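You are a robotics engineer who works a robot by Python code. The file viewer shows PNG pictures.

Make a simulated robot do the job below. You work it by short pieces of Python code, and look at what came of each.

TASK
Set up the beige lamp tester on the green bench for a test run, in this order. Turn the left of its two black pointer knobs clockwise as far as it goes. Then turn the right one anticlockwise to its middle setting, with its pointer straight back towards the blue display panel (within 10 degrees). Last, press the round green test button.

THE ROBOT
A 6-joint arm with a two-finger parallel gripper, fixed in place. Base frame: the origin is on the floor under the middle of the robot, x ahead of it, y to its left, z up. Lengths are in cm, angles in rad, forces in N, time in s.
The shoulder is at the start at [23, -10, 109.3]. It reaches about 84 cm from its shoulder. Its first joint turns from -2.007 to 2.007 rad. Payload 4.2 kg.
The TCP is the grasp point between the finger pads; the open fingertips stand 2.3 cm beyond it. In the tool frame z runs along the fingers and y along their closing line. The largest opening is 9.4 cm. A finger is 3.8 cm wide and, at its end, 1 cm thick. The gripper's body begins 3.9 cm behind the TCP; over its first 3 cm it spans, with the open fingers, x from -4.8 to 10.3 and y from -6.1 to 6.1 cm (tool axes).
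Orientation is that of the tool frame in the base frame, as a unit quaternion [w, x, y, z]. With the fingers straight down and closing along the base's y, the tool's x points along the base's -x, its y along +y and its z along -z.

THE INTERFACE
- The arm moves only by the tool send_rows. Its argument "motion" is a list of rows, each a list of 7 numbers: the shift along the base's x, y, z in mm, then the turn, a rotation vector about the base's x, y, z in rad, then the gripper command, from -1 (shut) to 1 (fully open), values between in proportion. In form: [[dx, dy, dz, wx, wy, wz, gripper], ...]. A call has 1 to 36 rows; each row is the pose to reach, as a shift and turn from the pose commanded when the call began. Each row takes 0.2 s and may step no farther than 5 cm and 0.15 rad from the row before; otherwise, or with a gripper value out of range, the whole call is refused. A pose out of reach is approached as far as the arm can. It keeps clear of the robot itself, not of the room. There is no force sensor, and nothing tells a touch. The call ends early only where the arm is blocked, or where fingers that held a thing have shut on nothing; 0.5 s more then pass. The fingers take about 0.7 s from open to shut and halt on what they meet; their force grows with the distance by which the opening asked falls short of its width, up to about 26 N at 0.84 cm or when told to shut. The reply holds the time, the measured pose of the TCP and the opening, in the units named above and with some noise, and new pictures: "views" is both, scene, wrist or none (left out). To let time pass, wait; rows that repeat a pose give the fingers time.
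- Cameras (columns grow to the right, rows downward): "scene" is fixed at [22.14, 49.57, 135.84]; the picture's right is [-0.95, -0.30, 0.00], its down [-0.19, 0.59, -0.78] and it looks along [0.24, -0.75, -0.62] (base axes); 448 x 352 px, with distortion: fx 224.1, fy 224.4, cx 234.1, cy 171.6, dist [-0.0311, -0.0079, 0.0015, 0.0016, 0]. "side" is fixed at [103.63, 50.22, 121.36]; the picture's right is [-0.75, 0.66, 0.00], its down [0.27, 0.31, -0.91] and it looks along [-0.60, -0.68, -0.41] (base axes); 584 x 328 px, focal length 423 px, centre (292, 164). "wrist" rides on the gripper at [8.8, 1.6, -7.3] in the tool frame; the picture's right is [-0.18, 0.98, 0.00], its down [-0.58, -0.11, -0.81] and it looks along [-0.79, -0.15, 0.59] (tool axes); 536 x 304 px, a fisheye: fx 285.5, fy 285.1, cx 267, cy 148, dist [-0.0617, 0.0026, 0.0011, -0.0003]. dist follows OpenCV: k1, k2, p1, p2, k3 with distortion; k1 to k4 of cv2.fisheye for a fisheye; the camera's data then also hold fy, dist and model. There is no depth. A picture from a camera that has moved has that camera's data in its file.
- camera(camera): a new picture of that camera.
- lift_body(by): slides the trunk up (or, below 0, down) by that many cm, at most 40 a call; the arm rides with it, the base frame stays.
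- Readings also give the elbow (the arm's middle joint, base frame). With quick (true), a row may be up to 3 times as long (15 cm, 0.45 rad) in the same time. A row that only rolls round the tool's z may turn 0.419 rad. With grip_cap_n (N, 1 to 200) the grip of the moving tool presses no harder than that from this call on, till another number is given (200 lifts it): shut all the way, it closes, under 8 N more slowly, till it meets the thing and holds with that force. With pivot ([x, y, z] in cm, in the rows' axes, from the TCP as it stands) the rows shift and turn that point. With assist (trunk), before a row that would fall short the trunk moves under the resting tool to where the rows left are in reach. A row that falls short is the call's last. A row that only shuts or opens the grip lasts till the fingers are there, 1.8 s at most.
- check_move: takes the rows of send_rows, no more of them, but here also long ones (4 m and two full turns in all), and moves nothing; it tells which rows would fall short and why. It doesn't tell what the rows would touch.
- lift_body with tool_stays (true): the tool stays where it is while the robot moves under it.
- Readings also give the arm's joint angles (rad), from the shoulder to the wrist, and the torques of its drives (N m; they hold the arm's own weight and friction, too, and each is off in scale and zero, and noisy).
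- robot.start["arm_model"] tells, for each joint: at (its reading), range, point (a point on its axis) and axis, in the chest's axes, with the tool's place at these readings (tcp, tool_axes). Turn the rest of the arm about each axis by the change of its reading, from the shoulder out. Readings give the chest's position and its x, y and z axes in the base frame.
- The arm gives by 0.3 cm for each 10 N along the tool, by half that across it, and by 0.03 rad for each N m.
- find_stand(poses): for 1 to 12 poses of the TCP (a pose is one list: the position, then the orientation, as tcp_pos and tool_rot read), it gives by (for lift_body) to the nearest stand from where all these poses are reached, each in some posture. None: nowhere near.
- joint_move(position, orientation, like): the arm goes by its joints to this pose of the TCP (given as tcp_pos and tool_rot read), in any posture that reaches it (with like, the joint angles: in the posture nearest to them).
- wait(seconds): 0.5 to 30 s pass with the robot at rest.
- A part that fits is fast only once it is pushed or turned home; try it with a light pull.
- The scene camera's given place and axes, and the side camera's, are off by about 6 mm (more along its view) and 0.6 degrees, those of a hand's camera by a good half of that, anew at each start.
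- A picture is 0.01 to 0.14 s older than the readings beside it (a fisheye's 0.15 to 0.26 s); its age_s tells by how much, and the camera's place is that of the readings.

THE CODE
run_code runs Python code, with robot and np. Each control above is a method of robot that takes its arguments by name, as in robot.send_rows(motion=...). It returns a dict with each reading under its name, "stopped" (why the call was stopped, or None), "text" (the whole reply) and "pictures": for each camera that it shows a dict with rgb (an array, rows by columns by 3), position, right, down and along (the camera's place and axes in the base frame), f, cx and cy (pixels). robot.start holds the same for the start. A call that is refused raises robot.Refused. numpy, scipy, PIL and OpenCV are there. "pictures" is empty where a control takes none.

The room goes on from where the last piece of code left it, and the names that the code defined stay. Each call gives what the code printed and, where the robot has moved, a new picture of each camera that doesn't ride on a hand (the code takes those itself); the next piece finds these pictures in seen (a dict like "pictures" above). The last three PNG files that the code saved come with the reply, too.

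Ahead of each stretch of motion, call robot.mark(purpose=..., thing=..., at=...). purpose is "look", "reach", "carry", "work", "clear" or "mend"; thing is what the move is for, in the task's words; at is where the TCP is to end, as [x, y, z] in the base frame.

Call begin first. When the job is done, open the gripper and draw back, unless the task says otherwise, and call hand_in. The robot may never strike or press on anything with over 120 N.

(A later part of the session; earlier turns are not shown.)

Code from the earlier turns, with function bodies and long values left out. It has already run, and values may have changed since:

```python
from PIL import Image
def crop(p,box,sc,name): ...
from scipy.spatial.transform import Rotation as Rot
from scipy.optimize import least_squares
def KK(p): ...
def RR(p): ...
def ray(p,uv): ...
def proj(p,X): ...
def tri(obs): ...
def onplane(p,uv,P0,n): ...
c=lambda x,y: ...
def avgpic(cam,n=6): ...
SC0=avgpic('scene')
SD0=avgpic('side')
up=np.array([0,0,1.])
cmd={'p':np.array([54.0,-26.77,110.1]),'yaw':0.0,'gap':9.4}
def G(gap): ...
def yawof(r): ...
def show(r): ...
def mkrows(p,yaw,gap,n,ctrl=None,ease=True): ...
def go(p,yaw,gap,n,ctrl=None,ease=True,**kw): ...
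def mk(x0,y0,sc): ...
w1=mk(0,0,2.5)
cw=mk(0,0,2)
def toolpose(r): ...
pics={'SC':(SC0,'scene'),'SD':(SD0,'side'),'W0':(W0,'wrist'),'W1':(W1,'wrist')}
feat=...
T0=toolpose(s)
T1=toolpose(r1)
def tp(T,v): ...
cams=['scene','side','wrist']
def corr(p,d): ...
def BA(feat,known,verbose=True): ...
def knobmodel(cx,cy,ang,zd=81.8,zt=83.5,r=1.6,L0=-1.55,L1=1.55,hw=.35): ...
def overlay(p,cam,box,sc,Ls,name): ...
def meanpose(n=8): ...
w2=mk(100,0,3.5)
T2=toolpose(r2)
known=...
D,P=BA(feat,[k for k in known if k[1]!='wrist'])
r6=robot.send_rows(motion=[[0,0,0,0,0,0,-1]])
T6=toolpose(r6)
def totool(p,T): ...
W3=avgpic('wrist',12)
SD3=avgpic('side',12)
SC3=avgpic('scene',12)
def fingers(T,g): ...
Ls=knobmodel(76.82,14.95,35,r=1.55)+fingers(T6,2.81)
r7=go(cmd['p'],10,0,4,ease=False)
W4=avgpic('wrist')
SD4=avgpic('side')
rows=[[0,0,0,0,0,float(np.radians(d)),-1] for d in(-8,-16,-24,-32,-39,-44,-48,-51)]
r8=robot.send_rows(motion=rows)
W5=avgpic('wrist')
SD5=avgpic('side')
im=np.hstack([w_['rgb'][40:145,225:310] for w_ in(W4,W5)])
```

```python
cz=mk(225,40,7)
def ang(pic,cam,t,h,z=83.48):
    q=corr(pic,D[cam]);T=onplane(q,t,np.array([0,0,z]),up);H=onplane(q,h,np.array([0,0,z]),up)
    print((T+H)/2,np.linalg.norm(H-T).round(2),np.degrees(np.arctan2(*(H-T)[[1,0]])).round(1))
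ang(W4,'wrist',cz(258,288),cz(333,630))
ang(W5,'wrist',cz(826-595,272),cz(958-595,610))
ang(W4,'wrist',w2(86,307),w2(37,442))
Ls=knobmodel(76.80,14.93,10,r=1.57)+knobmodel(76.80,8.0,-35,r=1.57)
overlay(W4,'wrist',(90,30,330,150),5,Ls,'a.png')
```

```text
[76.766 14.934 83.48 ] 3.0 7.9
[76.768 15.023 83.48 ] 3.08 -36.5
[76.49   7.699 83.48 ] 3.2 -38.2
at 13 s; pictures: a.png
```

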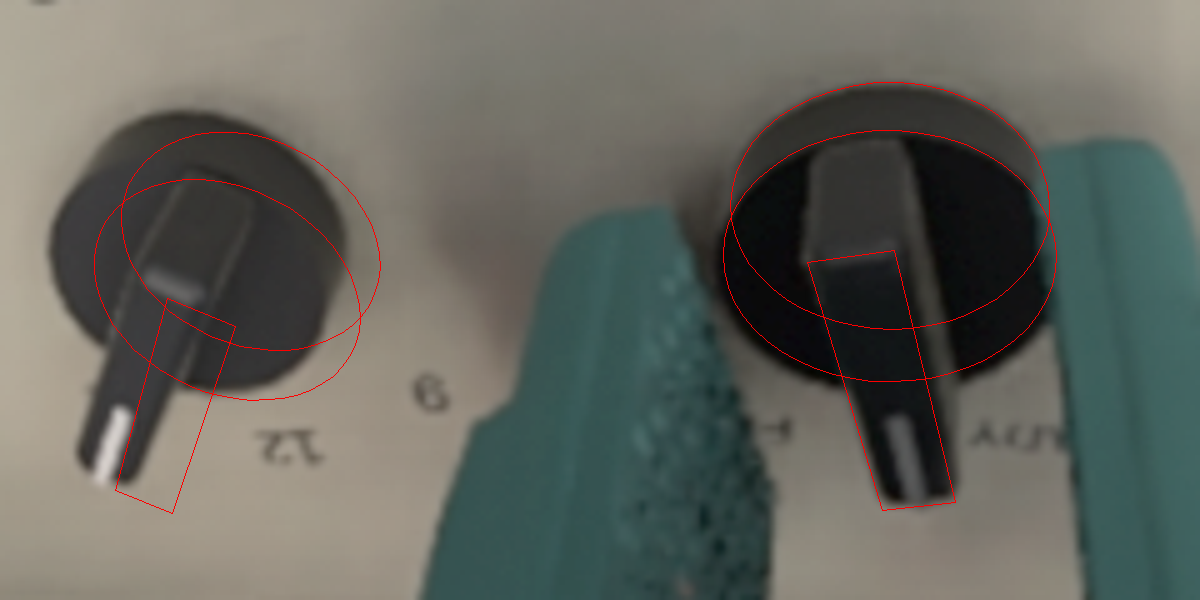

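```python
pics.update(W3=(W3,'wrist'),W4=(W4,'wrist'),W5=(W5,'wrist'))
feat['sock'].update(W3=w2(962,386),W4=w2(1031,273))
feat['six'].update(W3=w2(204,284),W4=w2(266,380))
feat['twelve'].update(W3=w2(79,293),W4=w2(168,418))
feat['tipR'].update(W4=w2(37,442));feat['inR'].update(W4=w2(50,392))
feat['seamB'].update(W3=w2(620,580),W5=w2(1088,336));feat['seamF'].update(W3=w2(1020,117))
feat['FR'].update(W5=w2(2,662))
feat['MODE_O']={'W2':w2(730,96),'W3':w2(725,76),'W4':w2(622,46),'W5':w2(398,115)}
feat['MODE_D']={'W2':w2(683,76),'W3':w2(679,56),'W4':w2(568,44),'W5':w2(371,150)}
D,P=BA(feat,[k for k in known if k[1]!='wrist'])
Ls=knobmodel(76.80,14.93,10,r=1.57)+knobmodel(76.80,8.0,-35,r=1.57)
overlay(W4,'wrist',(90,30,330,150),5,Ls,'a.png')
```

```text
{'scene': array([-0.122, -0.22 , -0.719, -0.005,  0.008, -0.011]), 'side': array([-0.026,  0.37 ,  0.374, -0.003, -0.01 ,  0.003]), 'wrist': array([-0.02 , -0.289,  0.318, -0.004,  0.005,  0.005])}
green [76.615  1.858 81.905]
reset [76.615 -3.201 81.89 ]
sock [76.375 21.45  81.034]
FR [71.895 -6.043 80.964]
FL [71.896 25.912 80.986]
seamF [71.903 18.873 80.927]
seamB [84.304 19.113 80.668]
ON [83.888  2.452 85.618]
OK [83.907  5.776 85.544]
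zeroL [83.735 18.639 85.752]
tipL [77.991 15.774 83.346]
tipR [77.848  7.043 83.337]
inL [76.997 15.078 83.409]
inR [76.856  7.664 83.272]
topFR [84.116 -5.768 90.499]
topFL [84.079 25.568 90.239]
six [78.835  9.913 81.485]
twelve [79.454  8.02  81.725]
MODE_O [73.448 15.296 80.846]
MODE_D [73.422 14.642 80.892]
[-0.3 -0.5 -0.8 -0.6  0.9 -1.4 -0.1  0.8  0.4 -0.4 -1.3  0.4 -0.1 -1.2
  0.6 -1.   1.2  1.1  0.1 -0.1 -0.   0.1  0.1  0.   0.3 -0.5  0.   0.2
  0.2  0.1  0.4 -0.1  0.3  0.3  0.3  0.4 -0.2  0.2  1.1  1.6 -0.6  0.4
 -0.9 -5.8  0.8 -0.2  0.2 -1.   0.2  0.1  1.8 -0.5  0.1 -0.   0.4 -0.4
 -0.1  0.2  0.5  0.   0.5  0.4  0.8  1.3 -2.3 -1.5 -0.9  0.4 -1.9  2.9
  1.1  0.3  0.   0.1 -1.  -0.9 -0.7 -0.   0.1 -0.2 -0.2 -0.1 -0.6  0.1
  0.2  0.1 -0.1 -0.2  0.   0.4  0.8 -0.2 -0.3  0.1 -0.6 -0.2  0.1 -0.1
 -1.6 -0.1  2.  -0.   1.4  0.  -1.1  0.5 -2.6 -3.7  6.3  0.8 -0.   0.2
 -3.  -1.4  0.9  0.7  0.2 -0.3 -1.1 -7.6  5.3  0.5 -0.  -0.1  0.   0.
  0.1 -0.6  0.2  0.1 -0.4  0.2 -1.4 -2.9  2.4  0.5 -0.5 -1.2  0.5  4.
 -0.7 -4.2  1.3  0.4 -0.7 -1.   0.7  4.9  2.6  1.5 -0.5 -0.1 -3.8 -0.9
  0.5 -0.1  3.   1.2 -0.5 -0.4 -4.  -0.2  0.3 -0.4 -0.6  0.7 -1.2  0.3
  0.6 -0.6 -0.9  0.  -0.4 -0.3 -0.4 -0.1 -0.1  0.5 -0.3  0.   0.6 -0.1
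  0.   0.3  0.3  0.3 -0.2  0.  -1.3 -1.2 -0.7  0.6  0.9  0.3]
at 13 s; pictures: a.png
```

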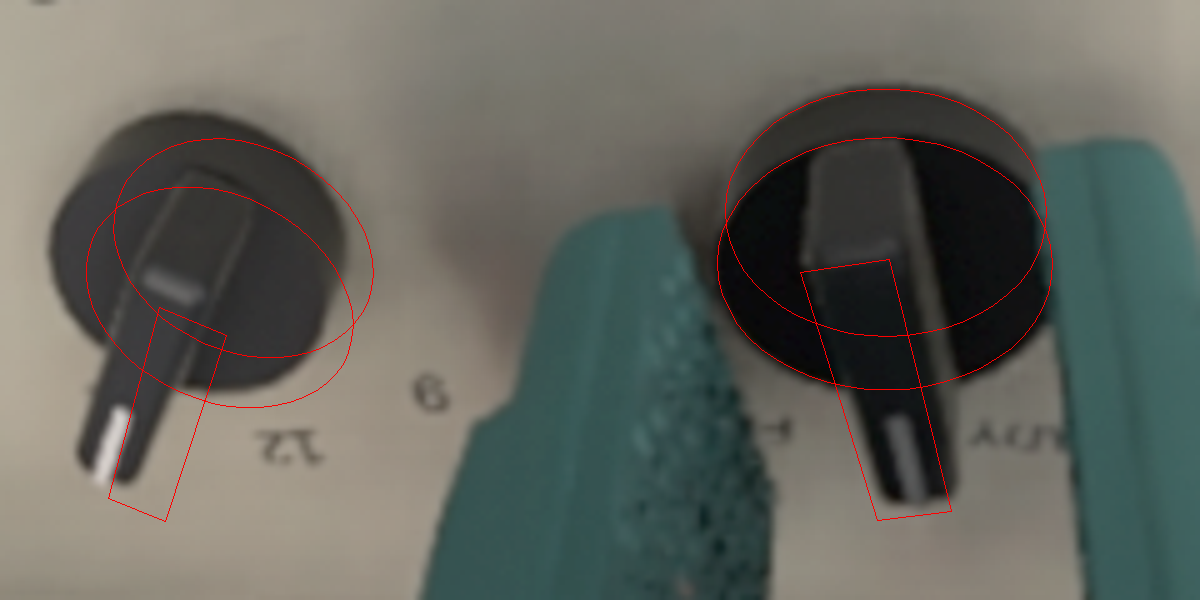

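```python
tcps={'W0':T0[0],'W1':T1[0],'W2':T2[0],'W3':T6[0],'W4':np.array(r7['tcp_pos']),'W5':np.array(r8['tcp_pos'])}
ysig={'W4':2.5,'W5':1.2}
def nudge(p,e,C):
    q=dict(p);Rz=Rot.from_euler('z',e[3],degrees=True).as_matrix()
    q['position']=C+Rz@(p['position']-C)+e[:3]
    for k in('right','down','along'): q[k]=Rz@p[k]
    return q
deck=['sock','FR','FL','seamF','seamB','six','twelve','MODE_O','MODE_D']
def BA2(feat,known):
    names=list(feat);X0=[tri([(pics[k][0],uv) for k,uv in feat[n].items()])[0] for n in names];ws=list(tcps);o=18+4*len(ws)
    def unpack(x):
        D={c_:x[6*i:6*i+6] for i,c_ in enumerate(cams)};E={k:x[18+4*i:22+4*i] for i,k in enumerate(ws)};P={n:x[o+3*i:o+3+3*i] for i,n in enumerate(names)}
        cp={k:corr(p_,D[c_]) for k,(p_,c_) in pics.items()}
        for k in ws: cp[k]=nudge(cp[k],E[k],tcps[k])
        return D,E,P,cp
    def res(x):
        D,E,P,cp=unpack(x);out=[]
        for c_ in cams: out+=list(D[c_]/((.55 if c_=='wrist' else 1)*np.array([.45,.45,.9,.008,.008,.008])))
        for k in ws: out+=list(E[k]/[.1,.1,.1,ysig.get(k,.3)])
        zm=np.mean([P[n][2] for n in deck]);out+=[(P[n][2]-zm)/.06 for n in deck]
        for n in names:
            for k,uv in feat[n].items(): out+=list((proj(cp[k],P[n])[0]-uv)/(.8 if k[0]=='W' else .5))
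        for p_,c_,X,uv,sg in known: out+=list((proj(corr(p_,D[c_]),X)[0]-uv)/sg)
        return np.array(out)
    so=least_squares(res,np.r_[np.zeros(o),np.ravel(X0)],loss='soft_l1',x_scale='jac',max_nfev=60)
    D,E,P,cp=unpack(so.x);print(D,E);[print(n,v) for n,v in P.items()];print(res(so.x).round(1));return D,E,P,cp
D,E,P,cp=BA2(feat,[k for k in known if k[1]!='wrist'])
for k,t,h in(('W4',cz(258,288),cz(333,630)),('W5',cz(826-595,272),cz(958-595,610)),('W4',w2(86,307),w2(37,442))):
    z=np.array([0,0,P['tipR'][2]]);T=onplane(cp[k],t,z,up);H=onplane(cp[k],h,z,up);print((T+H)/2,np.degrees(np.arctan2(*(H-T)[[1,0]])))
```

```text
{'scene': array([-0.041, -0.145, -0.673, -0.005,  0.01 , -0.013]), 'side': array([ 0.132,  0.298,  0.35 , -0.001, -0.007, -0.   ]), 'wrist': array([-0.057, -0.257,  0.608, -0.001,  0.001,  0.004])} {'W0': array([-0.019,  0.014, -0.036,  0.066]), 'W1': array([-0.098, -0.182,  0.137, -0.149]), 'W2': array([0.021, 0.08 , 0.035, 0.01 ]), 'W3': array([ 0.017, -0.041,  0.003,  0.149]), 'W4': array([ 0.033,  0.025, -0.058,  3.052]), 'W5': array([ 0.027, -0.031, -0.087,  0.058])}
green [76.751  1.902 81.994]
reset [76.756 -3.152 81.988]
sock [76.504 21.465 81.069]
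FR [72.093 -5.945 81.025]
FL [72.05  25.908 81.045]
seamF [72.092 18.908 81.029]
seamB [83.989 19.    81.019]
ON [83.919  2.5   85.73 ]
OK [83.935  5.798 85.67 ]
zeroL [83.879 18.612 85.819]
tipL [78.104 15.833 83.43 ]
tipR [78.083  7.222 83.54 ]
inL [77.108 15.178 83.5  ]
inR [77.147  7.821 83.49 ]
topFR [84.195 -5.749 90.589]
topFL [84.15 25.62 90.32]
six [79.462 10.004 81.055]
twelve [80.36   7.998 81.056]
MODE_O [73.585 15.28  81.062]
MODE_D [73.576 14.646 81.091]
[-0.1 -0.3 -0.7 -0.6  1.2 -1.6  0.3  0.7  0.4 -0.2 -0.9 -0.1 -0.2 -1.
  1.2 -0.2  0.2  1.  -0.2  0.1 -0.4  0.2 -1.  -1.8  1.4 -0.5  0.2  0.8
  0.4  0.   0.2 -0.4  0.   0.5  0.3  0.3 -0.6  1.2  0.3 -0.3 -0.9  0.
  0.3 -0.4 -0.1 -0.4 -0.5  0.1  0.1  0.2  0.7 -0.1 -0.1 -0.   0.  -0.
 -0.2 -0.  -0.6  0.   0.1  0.1 -0.1  0.3 -0.   0.1  0.5 -0.1  0.1  0.4
 -0.2  0.1 -0.1  0.2  0.2 -0.9  0.1  0.2 -0.1  0.2 -0.4  0.4 -0.   0.3
  0.2 -0.  -0.3  0.  -0.3  0.1  0.1 -0.  -0.2  0.4  0.7  0.3  0.3 -0.3
 -0.3 -0.3 -0.4  0.   1.1  0.1 -0.1  0.4  0.5 -0.8  0.1 -0.5  0.   0.
 -0.7 -0.2  0.1 -0.4 -0.   0.1 -0.2 -0.1 -0.   0.   0.2  0.2 -0.2 -0.1
  0.1 -0.4 -0.2  0.  -0.2  0.3  0.3  0.  -0.3  1.   0.2 -0.4  1.4 -0.5
  0.2  0.1 -0.2  0.6  0.4 -0.2 -0.7 -0.1  0.6 -1.  -0.2  0.4 -2.7  0.2
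  0.6 -0.  -0.1  0.   0.  -0.1 -0.4  0.2  0.1 -0.6  0.  -0.3  0.2  0.4
 -0.1 -0.1 -0.4 -0.   0.3 -0.2  0.2 -0.  -0.1  0.1 -0.1  0.1 -0.1 -0.2
 -0.  -0.1  0.2  0.2 -0.3  0.  -0.  -0.1 -0.1 -0.2  0.1  0.1 -0.3  0.3
 -0.3 -0.1  0.7 -0.7  0.2  0.9 -0.7 -0.5  0.3  0.1 -0.1 -0.4 -0.2 -0.
  0.3 -0.2  0.1  0.7 -0.2  0.2  0.3  0.4  0.3 -0.1 -0.  -0.5 -1.5 -0.2
  0.9  1.4  0.5]
[76.733 15.011 83.54 ] 11.17455502819004
[76.786 15.102 83.54 ] -36.32384723472844
[76.838  8.089 83.54 ] -34.953588975773215
at 13 s; pictures: none, as the robot has not moved
```

```python
print(cmd)
robot.mark(purpose='clear',thing='left black pointer knob',at=[76.85,15.0,87.0])
r9=robot.send_rows(motion=[[0,0,0,0,0,0,G(4.4)],[0,0,8,0,0,0,G(4.4)],[0,0,18,0,0,0,G(4.4)]]);cmd['p']=cmd['p']+[0,0,1.8];cmd['gap']=4.4;show(r9)
assert r9['stopped'] is None and r9['finger_gap']>4
robot.mark(purpose='reach',thing='right black pointer knob',at=[76.8,8.08,84.65])
way=[(76.81,14.2,87.2,-40.5),(76.79,12.4,87.4,-39),(76.77,10.3,87.4,-37.5),(76.75,8.7,87.1,-36),(76.74,8.15,86.6,-35),(76.74,8.12,85.7,-35),(76.74,8.12,84.9,-35),(76.74,8.12,84.5,-35)]
def waygo(way,gaps,**kw):
    rows=[[*map(float,(np.array(w_[:3])-cmd['p'])*10),0,0,float(np.radians(w_[3]-cmd['yaw'])),G(g_)] for w_,g_ in zip(way,gaps)]
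    r=robot.send_rows(motion=rows,**kw);cmd.update(p=np.array(way[-1][:3],float),yaw=way[-1][3],gap=gaps[-1]);show(r);return r
r10=waygo(way,[4.4]*8)
W6=avgpic('wrist');SD6=avgpic('side')
overlay(W6,'wrist',(100,0,500,230),3,knobmodel(76.8,8.08,-35,r=1.57)+knobmodel(76.78,15.0,-35,r=1.57),'a.png')
overlay(SD6,'side',(190,220,320,328),8,knobmodel(76.85,15.0,-35,r=1.57)[2:],'b.png')
```

```text
{'p': array([76.82, 15.06, 85.1 ]), 'yaw': -41, 'gap': 0}
t 14.2 stopped None tcp [76.72, 14.89, 86.95] yaw (np.float64(-40.85694844462269), array([ 0.   , -0.004, -1.   ])) gap 4.42 
 q [-0.436, 1.112, 0.0, 1.145, 0.005, 0.885, 1.145] 
 tau [0.84, -24.76, -0.19, -5.66, 0.05, 0.28, 0.17]
t 16.2 stopped None tcp [76.61, 7.99, 84.67] yaw (np.float64(-35.166480771339224), array([ 0.004,  0.001, -1.   ])) gap 4.42 
 q [-0.323, 1.086, 0.0, 1.299, 0.0, 0.756, 0.935] 
 tau [1.05, -23.9, 0.22, -4.64, 0.04, 0.17, 0.14]
at 16 s; pictures: scene, side, a.png, b.png
```

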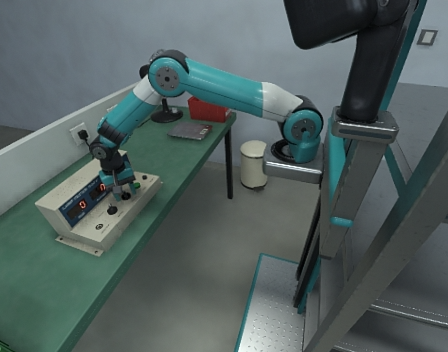

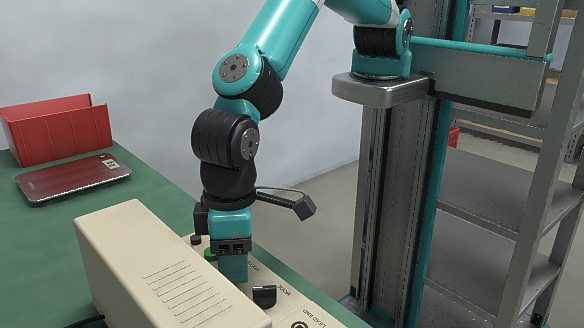

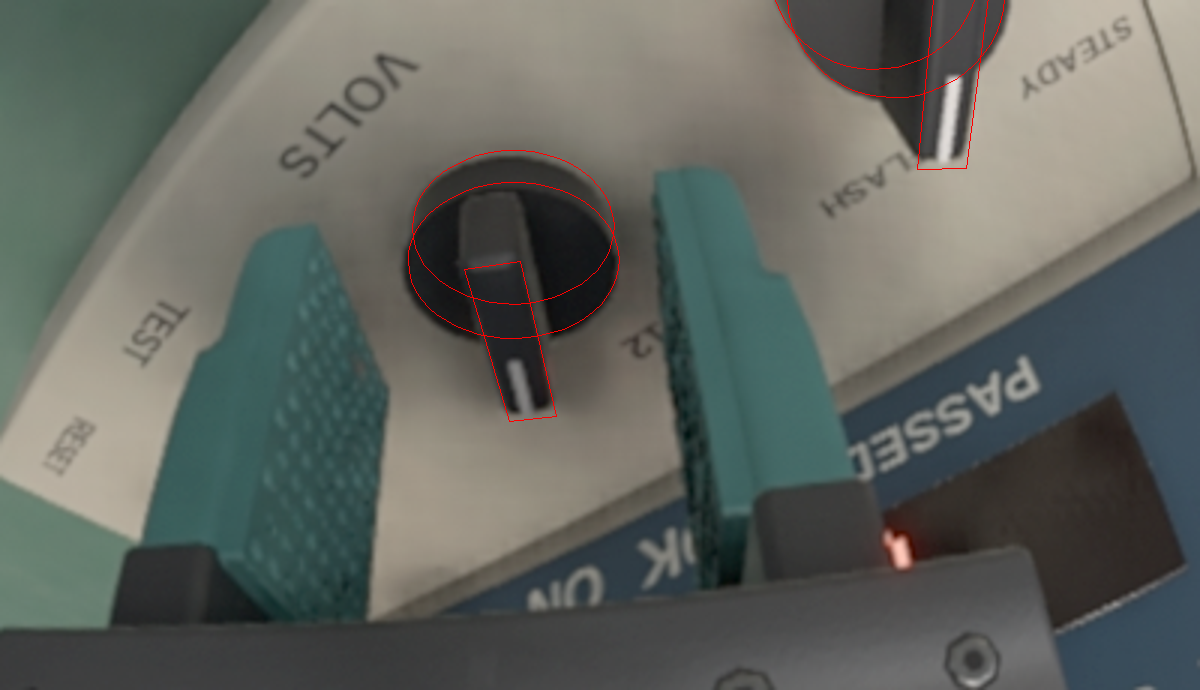

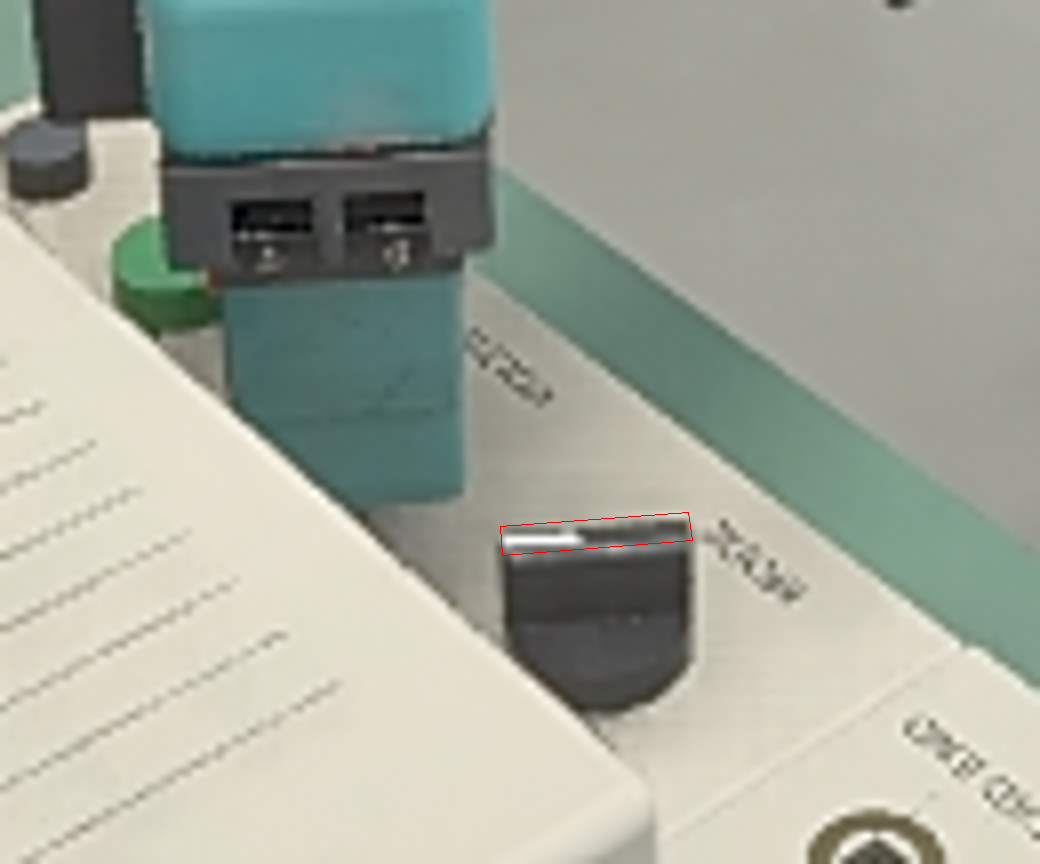

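```python
robot.mark(purpose='reach',thing='right black pointer knob',at=[76.78,8.06,84.65])
r11=robot.send_rows(motion=[[1.3,0.4,0,0,0,0,G(4.0)],[1.3,0.4,0,0,0,0,-1]]);cmd['p']=cmd['p']+[.13,.04,0];cmd['gap']=0;show(r11)
assert r11['stopped'] is None and .4<r11['finger_gap']<3.4
robot.mark(purpose='work',thing='right black pointer knob',at=[76.78,8.06,84.65])
r12=go(cmd['p'],0.2,0,8)
W7=avgpic('wrist');SD7=avgpic('side')
overlay(W7,'wrist',(80,0,480,230),3,knobmodel(76.8,8.05,0,r=1.57)[2:]+knobmodel(76.78,15.0,-35,r=1.57)[2:],'a.png')
```

```text
t 17.4 stopped None tcp [76.84, 8.07, 84.57] yaw (np.float64(-35.27546419420835), array([-0.002,  0.001, -1.   ])) gap 3.17 
 q [-0.323, 1.091, 0.0, 1.288, -0.002, 0.764, 0.937] 
 tau [0.97, -24.6, -0.02, -5.99, 0.03, -0.36, 0.15]
t 19.5 stopped None tcp [76.86, 8.08, 84.57] yaw (np.float64(-0.11459438568386847), array([-0.01,  0.  , -1.  ])) gap 3.16 
 q [-0.323, 1.094, 0.0, 1.279, -0.002, 0.777, 0.326] 
 tau [-0.66, -24.94, -0.08, -6.88, -0.42, -0.89, 0.18]
at 20 s; pictures: scene, side, a.png
```

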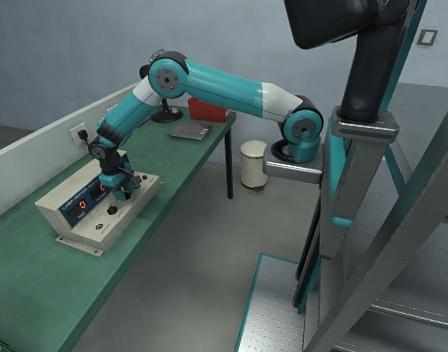

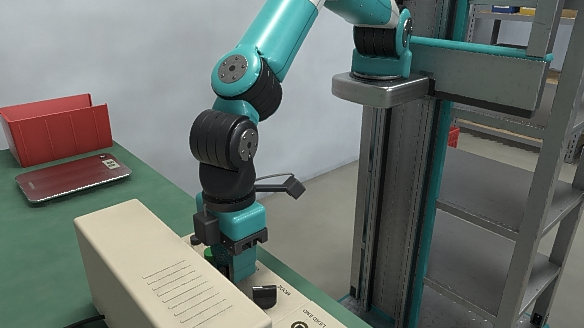

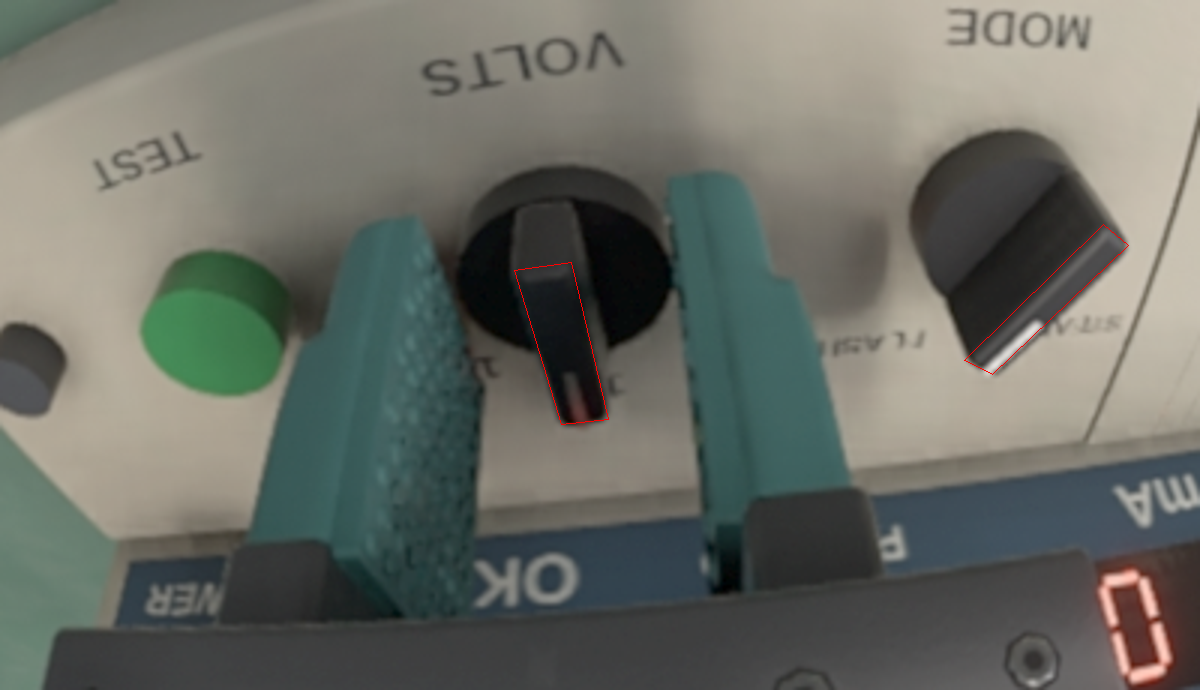

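```python
print(onplane(corr(W7,D['wrist']),mk(80,0,3)(213,342),np.array([0,0,82.0]),up))
robot.mark(purpose='clear',thing='right black pointer knob',at=[76.8,8.1,86.9])
r13=robot.send_rows(motion=[[0,0,0,0,0,0,G(4.4)],[0,0,10,0,0,0,G(4.4)],[0,0,23,0,0,0,G(4.4)]]);cmd['p']=cmd['p']+[0,0,2.3];cmd['gap']=4.4;show(r13)
assert r13['stopped'] is None and r13['finger_gap']>4
robot.mark(purpose='reach',thing='round green test button',at=[76.75,1.9,85.2])
way=[(76.87,7.3,87.1,0.2),(76.86,5.8,87.2,.2),(76.84,4.1,87.1,.2),(76.82,2.7,86.8,.2),(76.8,2.1,86.2,.2),(76.8,2.0,85.5,.2),(76.8,2.0,85.1,.2)]
r14=waygo(way,[4.0,2.5,0,0,0,0,0])
W8=avgpic('wrist');SD8=avgpic('side');SC8=avgpic('scene')
overlay(W8,'wrist',(0,0,536,304),2.4,knobmodel(76.8,8.05,0,r=1.57)[2:]+knobmodel(76.78,15.0,-35,r=1.57)[2:],'a.png')
overlay(SD8,'side',(170,210,300,320),8,knobmodel(76.85,8.05,0,r=1.57)[2:],'b.png')
crop(SC8,(50,130,170,240),8,'c.png')
```

```text
[76.94   1.968 82.   ]
t 20.7 stopped None tcp [76.81, 8.19, 86.91] yaw (np.float64(0.3437733019918863), array([-0.   ,  0.002, -1.   ])) gap 4.37 
 q [-0.326, 1.045, 0.0, 1.297, -0.002, 0.798, 0.321] 
 tau [0.66, -23.3, -0.07, -5.2, 0.09, 0.37, 0.16]
t 22.7 stopped None tcp [77.09, 2.03, 85.4] yaw (np.float64(0.4582492054475896), array([ 0.002,  0.002, -1.   ])) gap 0.0 
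 q [-0.218, 1.04, 0.0, 1.377, -0.002, 0.724, 0.211] 
 tau [1.11, -22.21, -0.05, -3.4, 0.27, 0.19, 0.19]
at 23 s; pictures: scene, side, a.png, b.png, c.png
```

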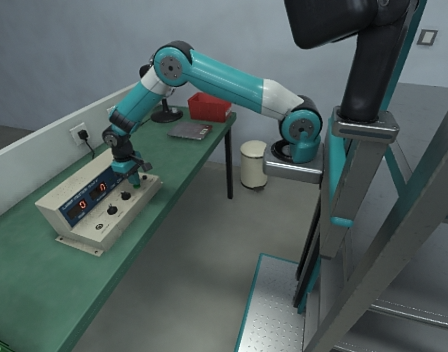

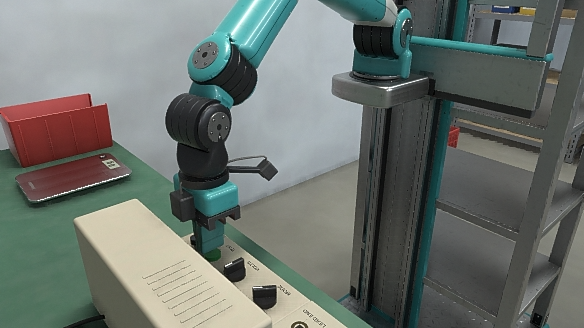

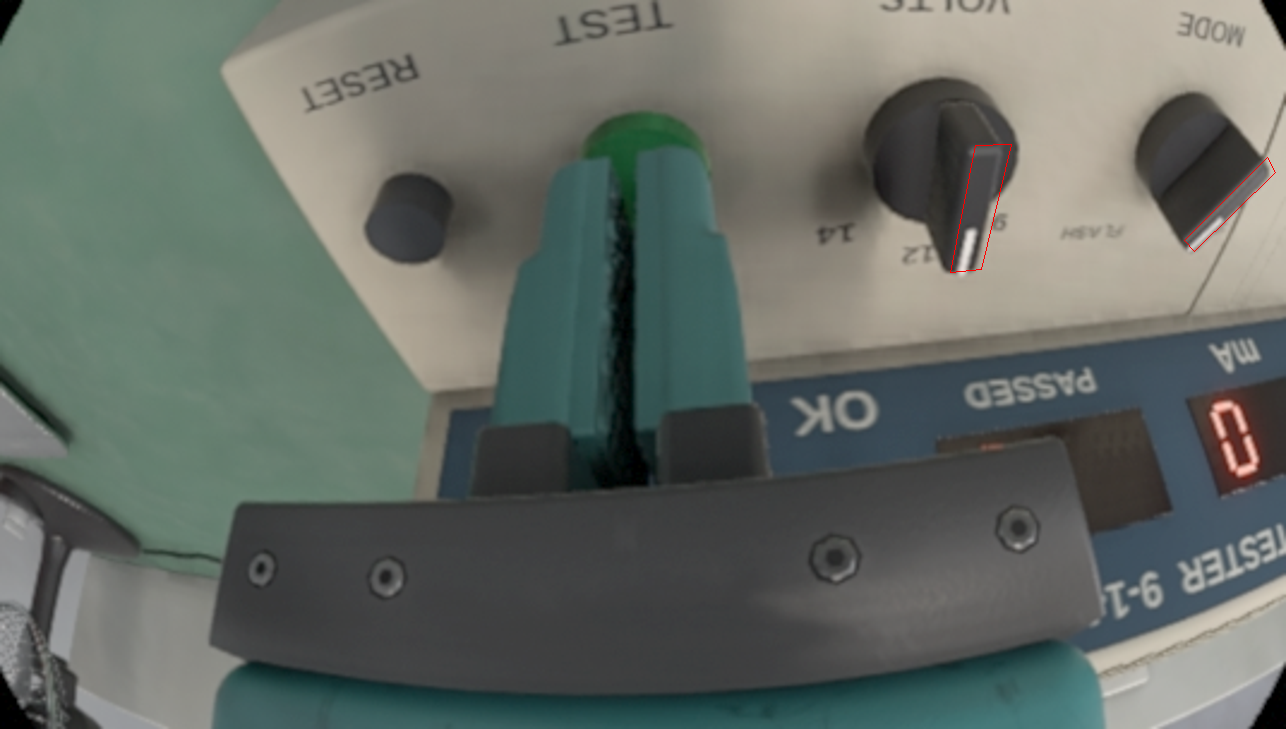

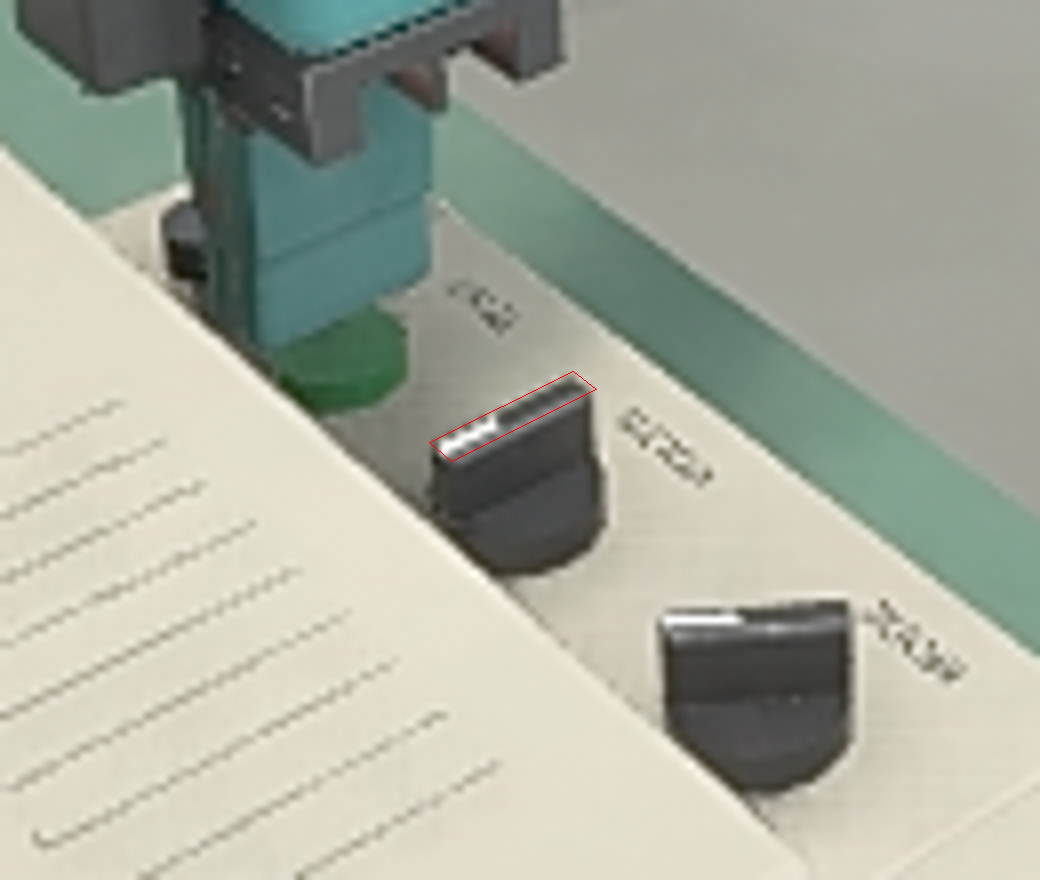

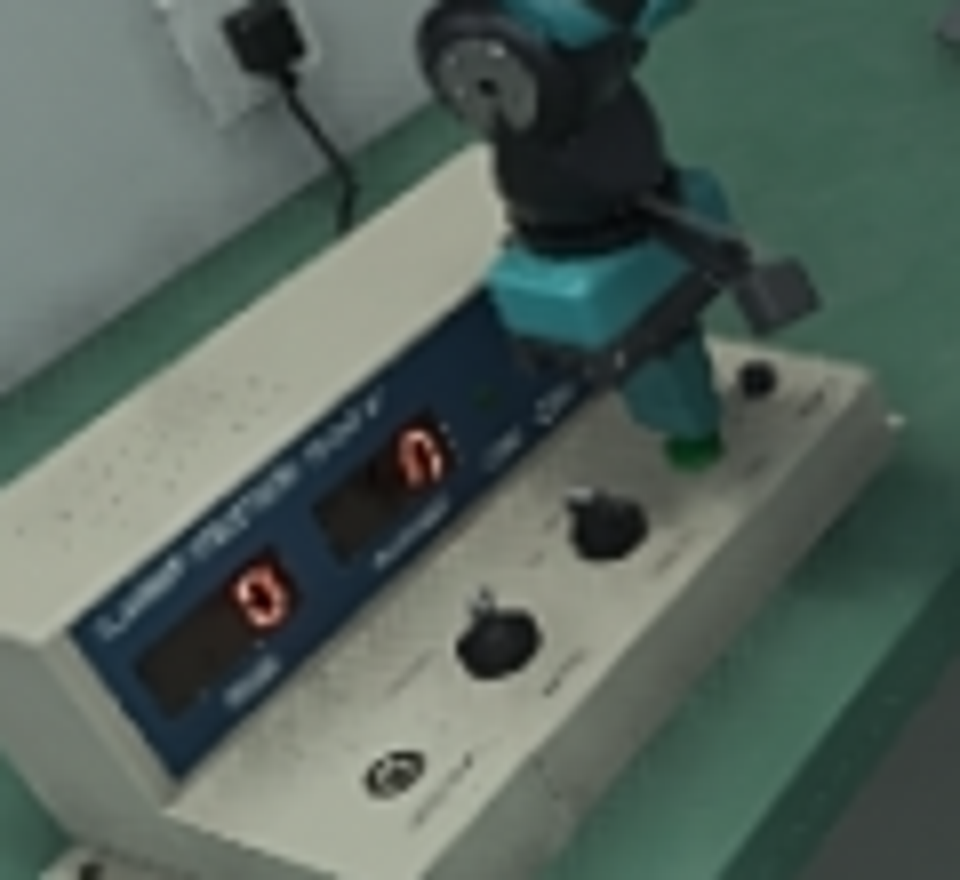

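```python
robot.mark(purpose='work',thing='round green test button',at=[76.85,1.95,83.8])
r15=waygo([(76.7,1.97,84.5,.2),(76.62,1.95,84.0,.2),(76.62,1.95,83.6,.2),(76.62,1.95,83.3,.2),(76.62,1.95,83.15,.2)],[0]*5)
W9=avgpic('wrist');SD9=avgpic('side');SC9=avgpic('scene')
overlay(W9,'wrist',(0,0,536,304),2.4,[],'a.png')
overlay(SD9,'side',(170,210,300,320),8,[],'b.png')
crop(SC9,(50,130,170,240),8,'c.png')
```

```text
t 23.8 stopped None tcp [77.06, 2.02, 85.39] yaw (np.float64(0.3413809424253816), array([ 0.014,  0.006, -1.   ])) gap 0.0 
 q [-0.218, 1.04, 0.0, 1.384, -0.002, 0.703, 0.211] 
 tau [1.47, 1.46, 0.06, 4.64, 0.08, 0.03, 0.13]
at 24 s; pictures: scene, side, a.png, b.png, c.png
```

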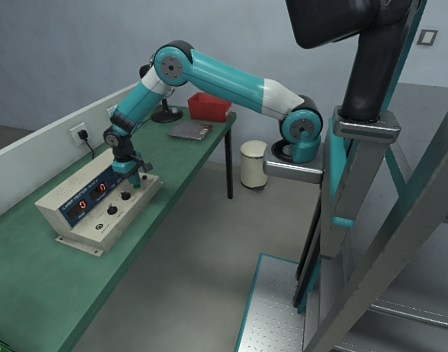

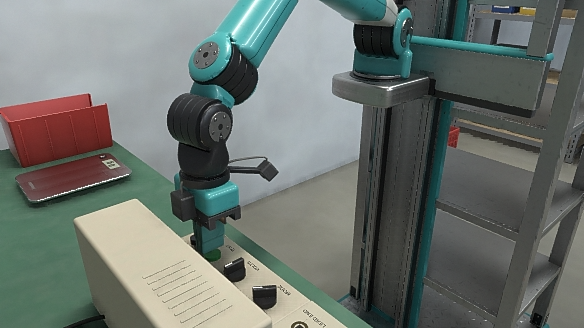

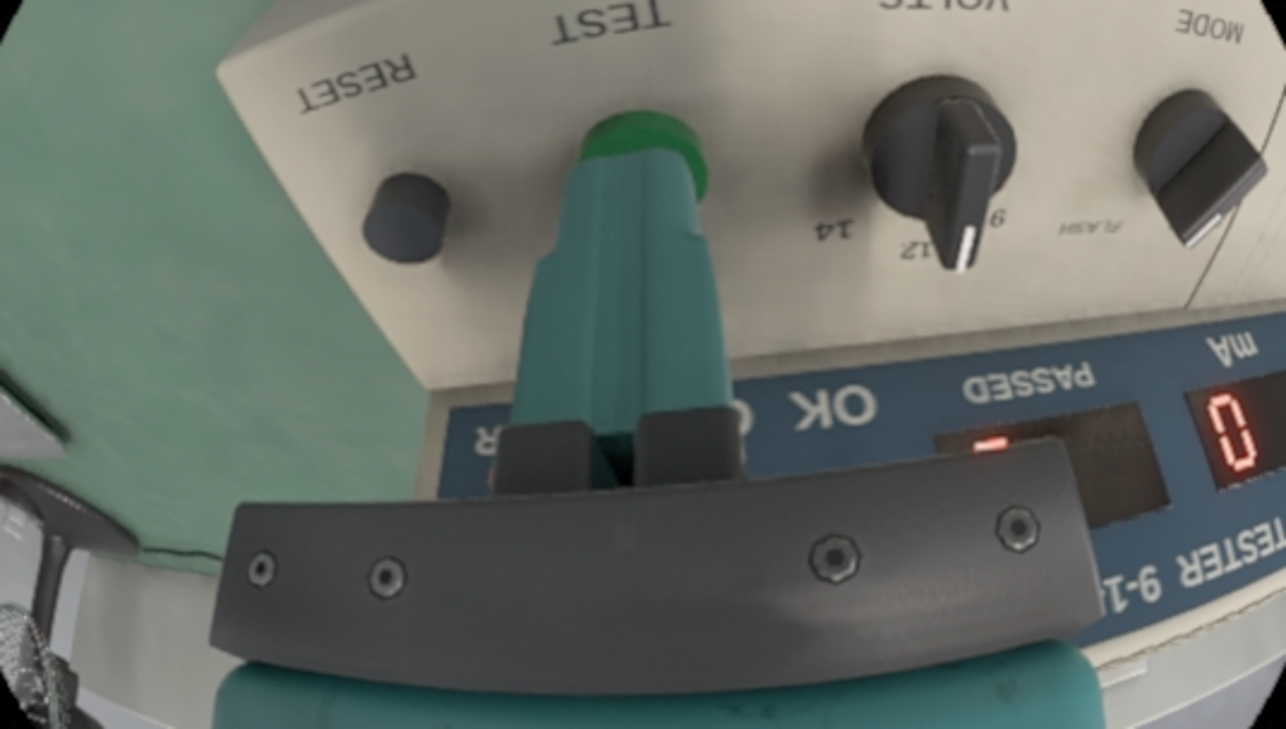

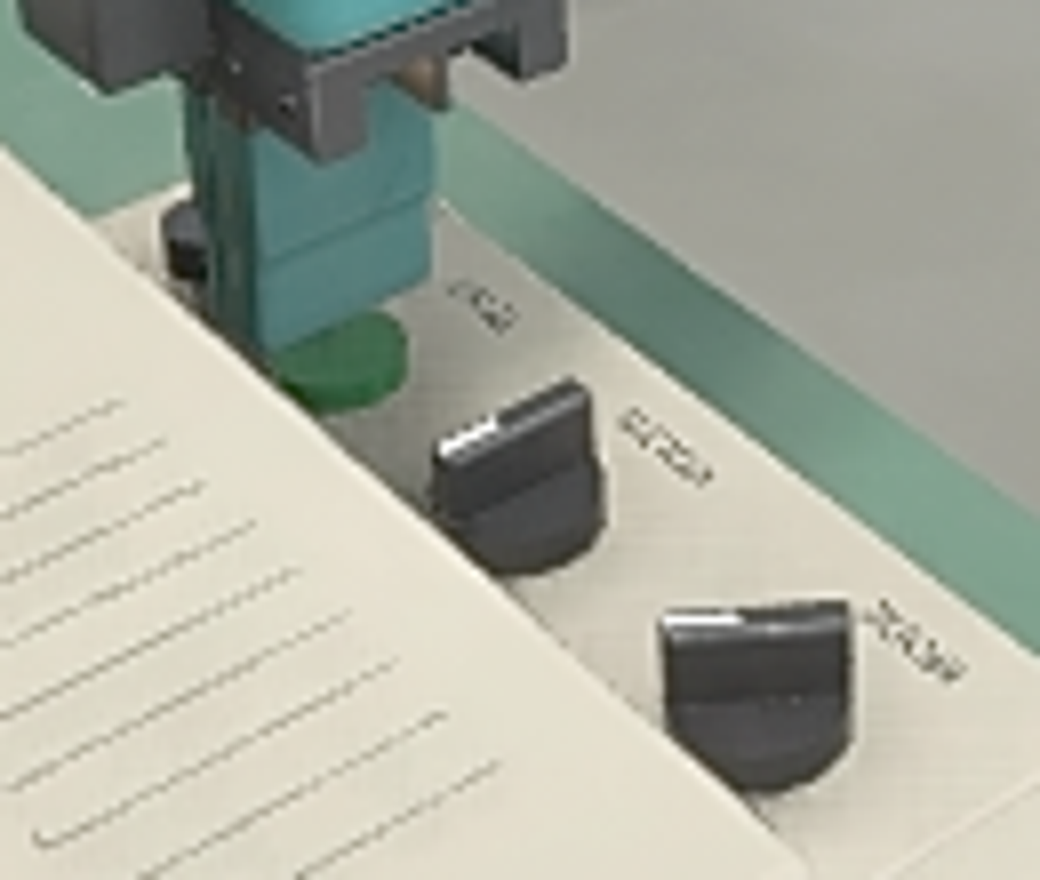

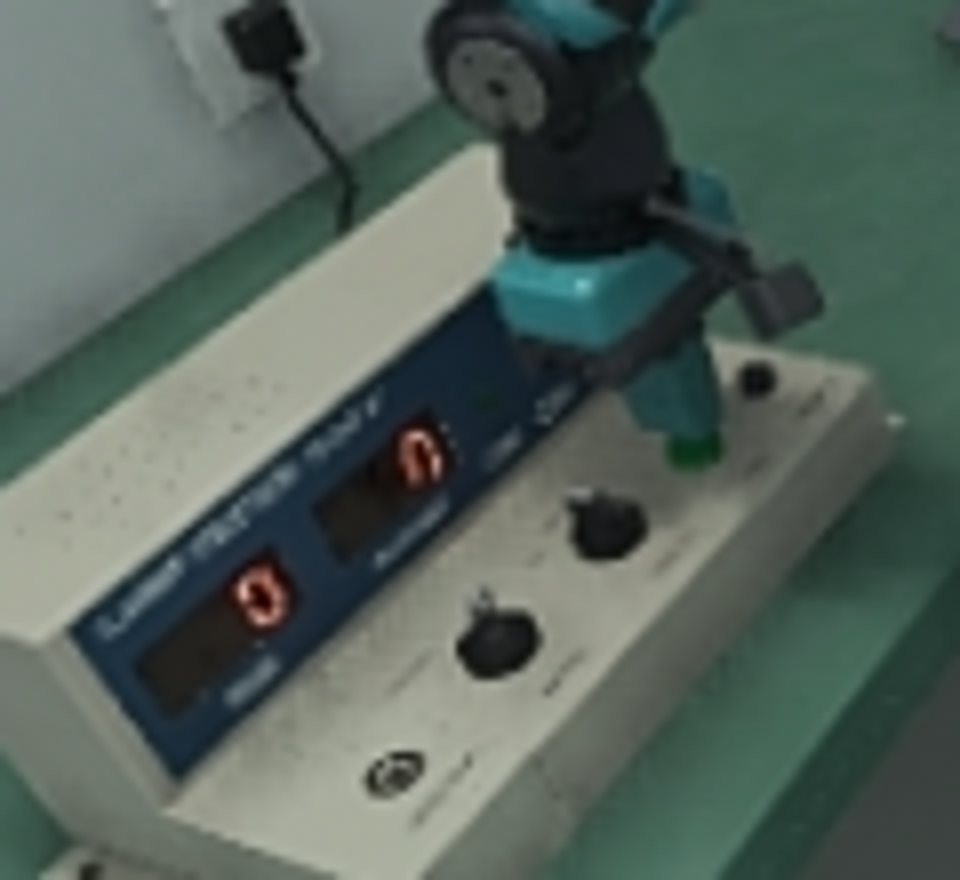

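```python
def strip(ps,box,sc,name,gam=.6):
    im=np.hstack([p_['rgb'][box[1]:box[3],box[0]:box[2]] for p_ in ps]);im=Image.fromarray((255*(im/255.)**gam).astype(np.uint8));im.resize((im.width*sc,im.height*sc),Image.BICUBIC).save(name)
SD9=avgpic('side',12);W9=avgpic('wrist',12)
strip([SD0,SD8,SD9],(192,232,232,268),12,'a.png')
strip([W8,W9],(225,35,315,115),8,'b.png')
for p_ in(SD0,SD8,SD9): print(p_['rgb'][244:265,213].T)
for p_ in(W8,W9): print(p_['rgb'][42:68,268].T)
print(r14['text']);print(r15['text'])
```

```text
[[196 196 109  67  63  60  60  61  63  62  66  87  17  30  35  35  35 111
  179 182 180]
 [191 208 155 146 156 156 155 155 156 156 157 165  74  72  70  67  57 120
  178 176 173]
 [165 174 104  80  85  84  83  83  85  84  88 104  27  35  37  35  28  94
  153 152 148]]
[[49 49 50 46 46 40 29 31 30 30 29 27 30 28 18 20 21 56 84 88 86]
 [87 87 88 82 80 72 60 61 60 63 62 61 64 62 52 52 47 70 89 89 86]
 [84 84 85 79 74 60 42 40 38 40 38 37 39 36 26 27 25 54 76 79 75]]
[[50 48 50 44 45 42 27 32 30 31 30 28 29 30 23 20 22 56 85 87 85]
 [87 86 86 80 79 73 58 63 62 64 63 62 64 66 58 52 48 71 90 89 85]
 [84 83 84 77 74 63 41 42 39 40 39 37 39 40 32 26 25 53 78 78 74]]
[[71 69 66 59 41 25 18 17 17 17 17 14 10  9 10 10 10 10 10 11 16 24 27 28
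  28 28]
 [68 67 66 64 55 49 49 50 50 51 51 48 46 47 48 49 48 48 47 46 48 52 53 53
  53 52]
 [60 58 56 52 38 27 24 24 24 24 24 22 20 20 21 22 22 21 21 23 30 40 47 49
  50 50]]
[[69 68 63 52 30 18 17 16 16 16 16 13 10  9 10 10 10  9 10 14 20 27 28 27
  27 26]
 [67 66 64 60 48 44 46 47 47 47 49 48 47 48 48 48 48 47 46 46 48 50 50 48
  48 48]
 [59 58 55 47 30 22 22 23 23 23 24 22 21 21 21 21 20 20 21 25 33 41 45 45
  45 46]]
time: 22.7
tcp_pos: [77.09, 2.03, 85.4]
tool_rot: [0.001, -0.004, 1.0, 0.001]
finger_gap: 0.0
joint angles: [-0.218, 1.04, 0.0, 1.377, -0.002, 0.724, 0.211]
joint torques: [1.11, -22.21, -0.05, -3.4, 0.27, 0.19, 0.19]
elbow: [54.23, -2.81, 123.53]
joints allow a turn about the tool's z of: [2.793, -3.142]
trunk travel left (down, up): [-68.8, 30.2]
chest position: [22.93, 0.03, 109.27]
chest axes: [[1.0, -0.0001, -0.0001], [0.0001, 1.0, 0.0], [0.0001, 0.0, 1.0]]
time: 23.8
tcp_pos: [77.06, 2.02, 85.39]
tool_rot: [0.007, -0.003, 1.0, 0.003]
finger_gap: 0.0
joint angles: [-0.218, 1.04, 0.0, 1.384, -0.002, 0.703, 0.211]
joint torques: [1.47, 1.46, 0.06, 4.64, 0.08, 0.03, 0.13]
elbow: [54.19, -2.93, 123.69]
joints allow a turn about the tool's z of: [2.793, -3.142]
trunk travel left (down, up): [-68.8, 30.2]
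chest position: [22.94, -0.02, 109.2]
chest axes: [[1.0, 0.0001, 0.0015], [-0.0001, 1.0, 0.0001], [-0.0015, -0.0001, 1.0]]
at 24 s; pictures: a.png, b.png
```

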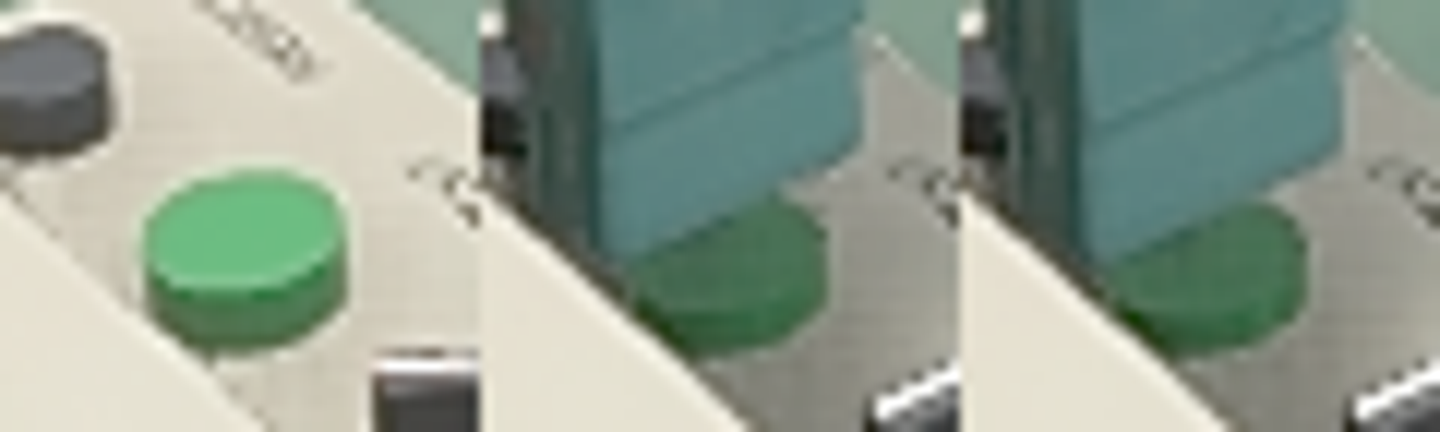

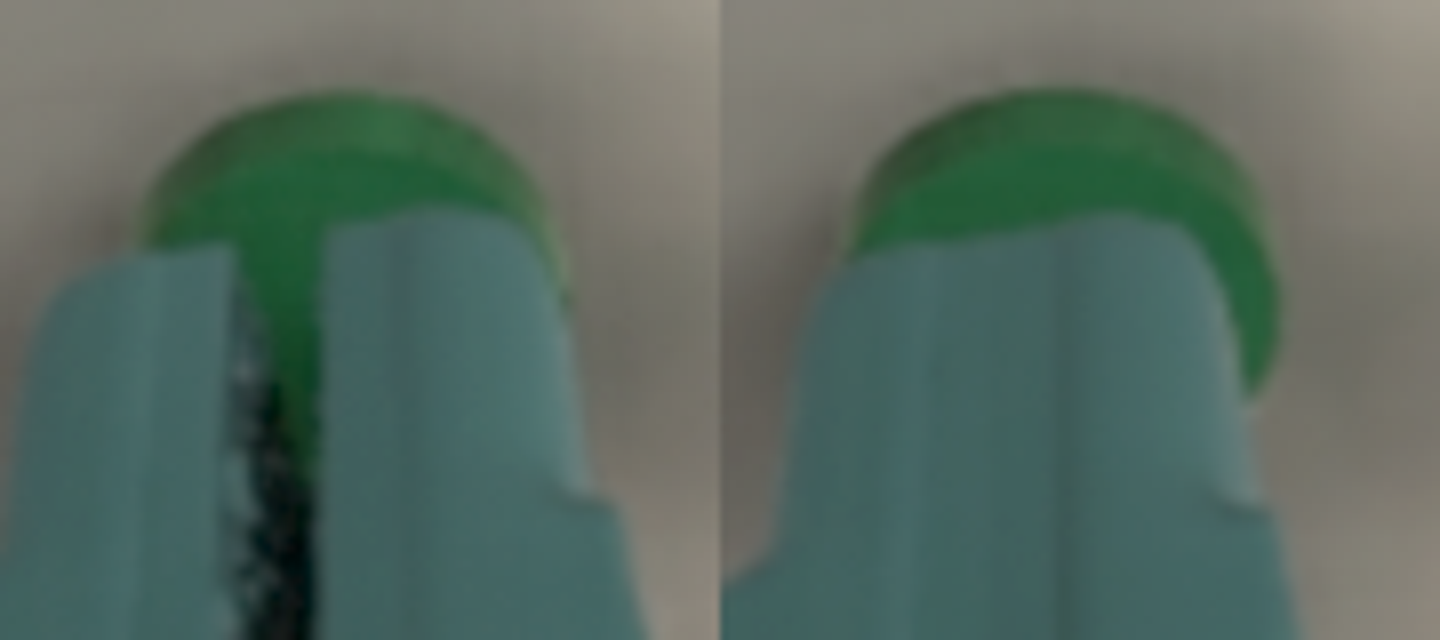

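```python
robot.mark(purpose='clear',thing='round green test button',at=[68,2,102])
way=[(76.75,2,84.5,.2),(76.8,2,86.5,.2),(76.7,2,89,.2),(76.0,2,92,.2),(74.6,2,95,.2),(72.6,2,97.8,.2),(70.5,2,100,.2),(68.8,2,101.4,.2),(68,2,102,.2)]
r16=waygo(way,[0,0,0,2,5,8,9.4,9.4,9.4])
W10=avgpic('wrist');SD10=avgpic('side',10);SC10=avgpic('scene',10)
overlay(W10,'wrist',(0,0,536,304),2.4,[],'a.png')
strip([SD0,SD10],(180,222,310,328),5,'b.png',1)
strip([SC0,SC10],(25,140,170,262),5,'c.png',.8)
```

```text
t 26.0 stopped None tcp [67.85, 2.01, 102.13] yaw (np.float64(0.45836379150820084), array([ 0.,  0., -1.])) gap 9.37 
 q [-0.264, 0.532, 0.0, 1.765, 0.0, 0.846, 0.258] 
 tau [0.53, -18.06, 0.15, -5.26, 0.0, 0.33, 0.19]
at 26 s; pictures: scene, side, a.png, b.png, c.png
```

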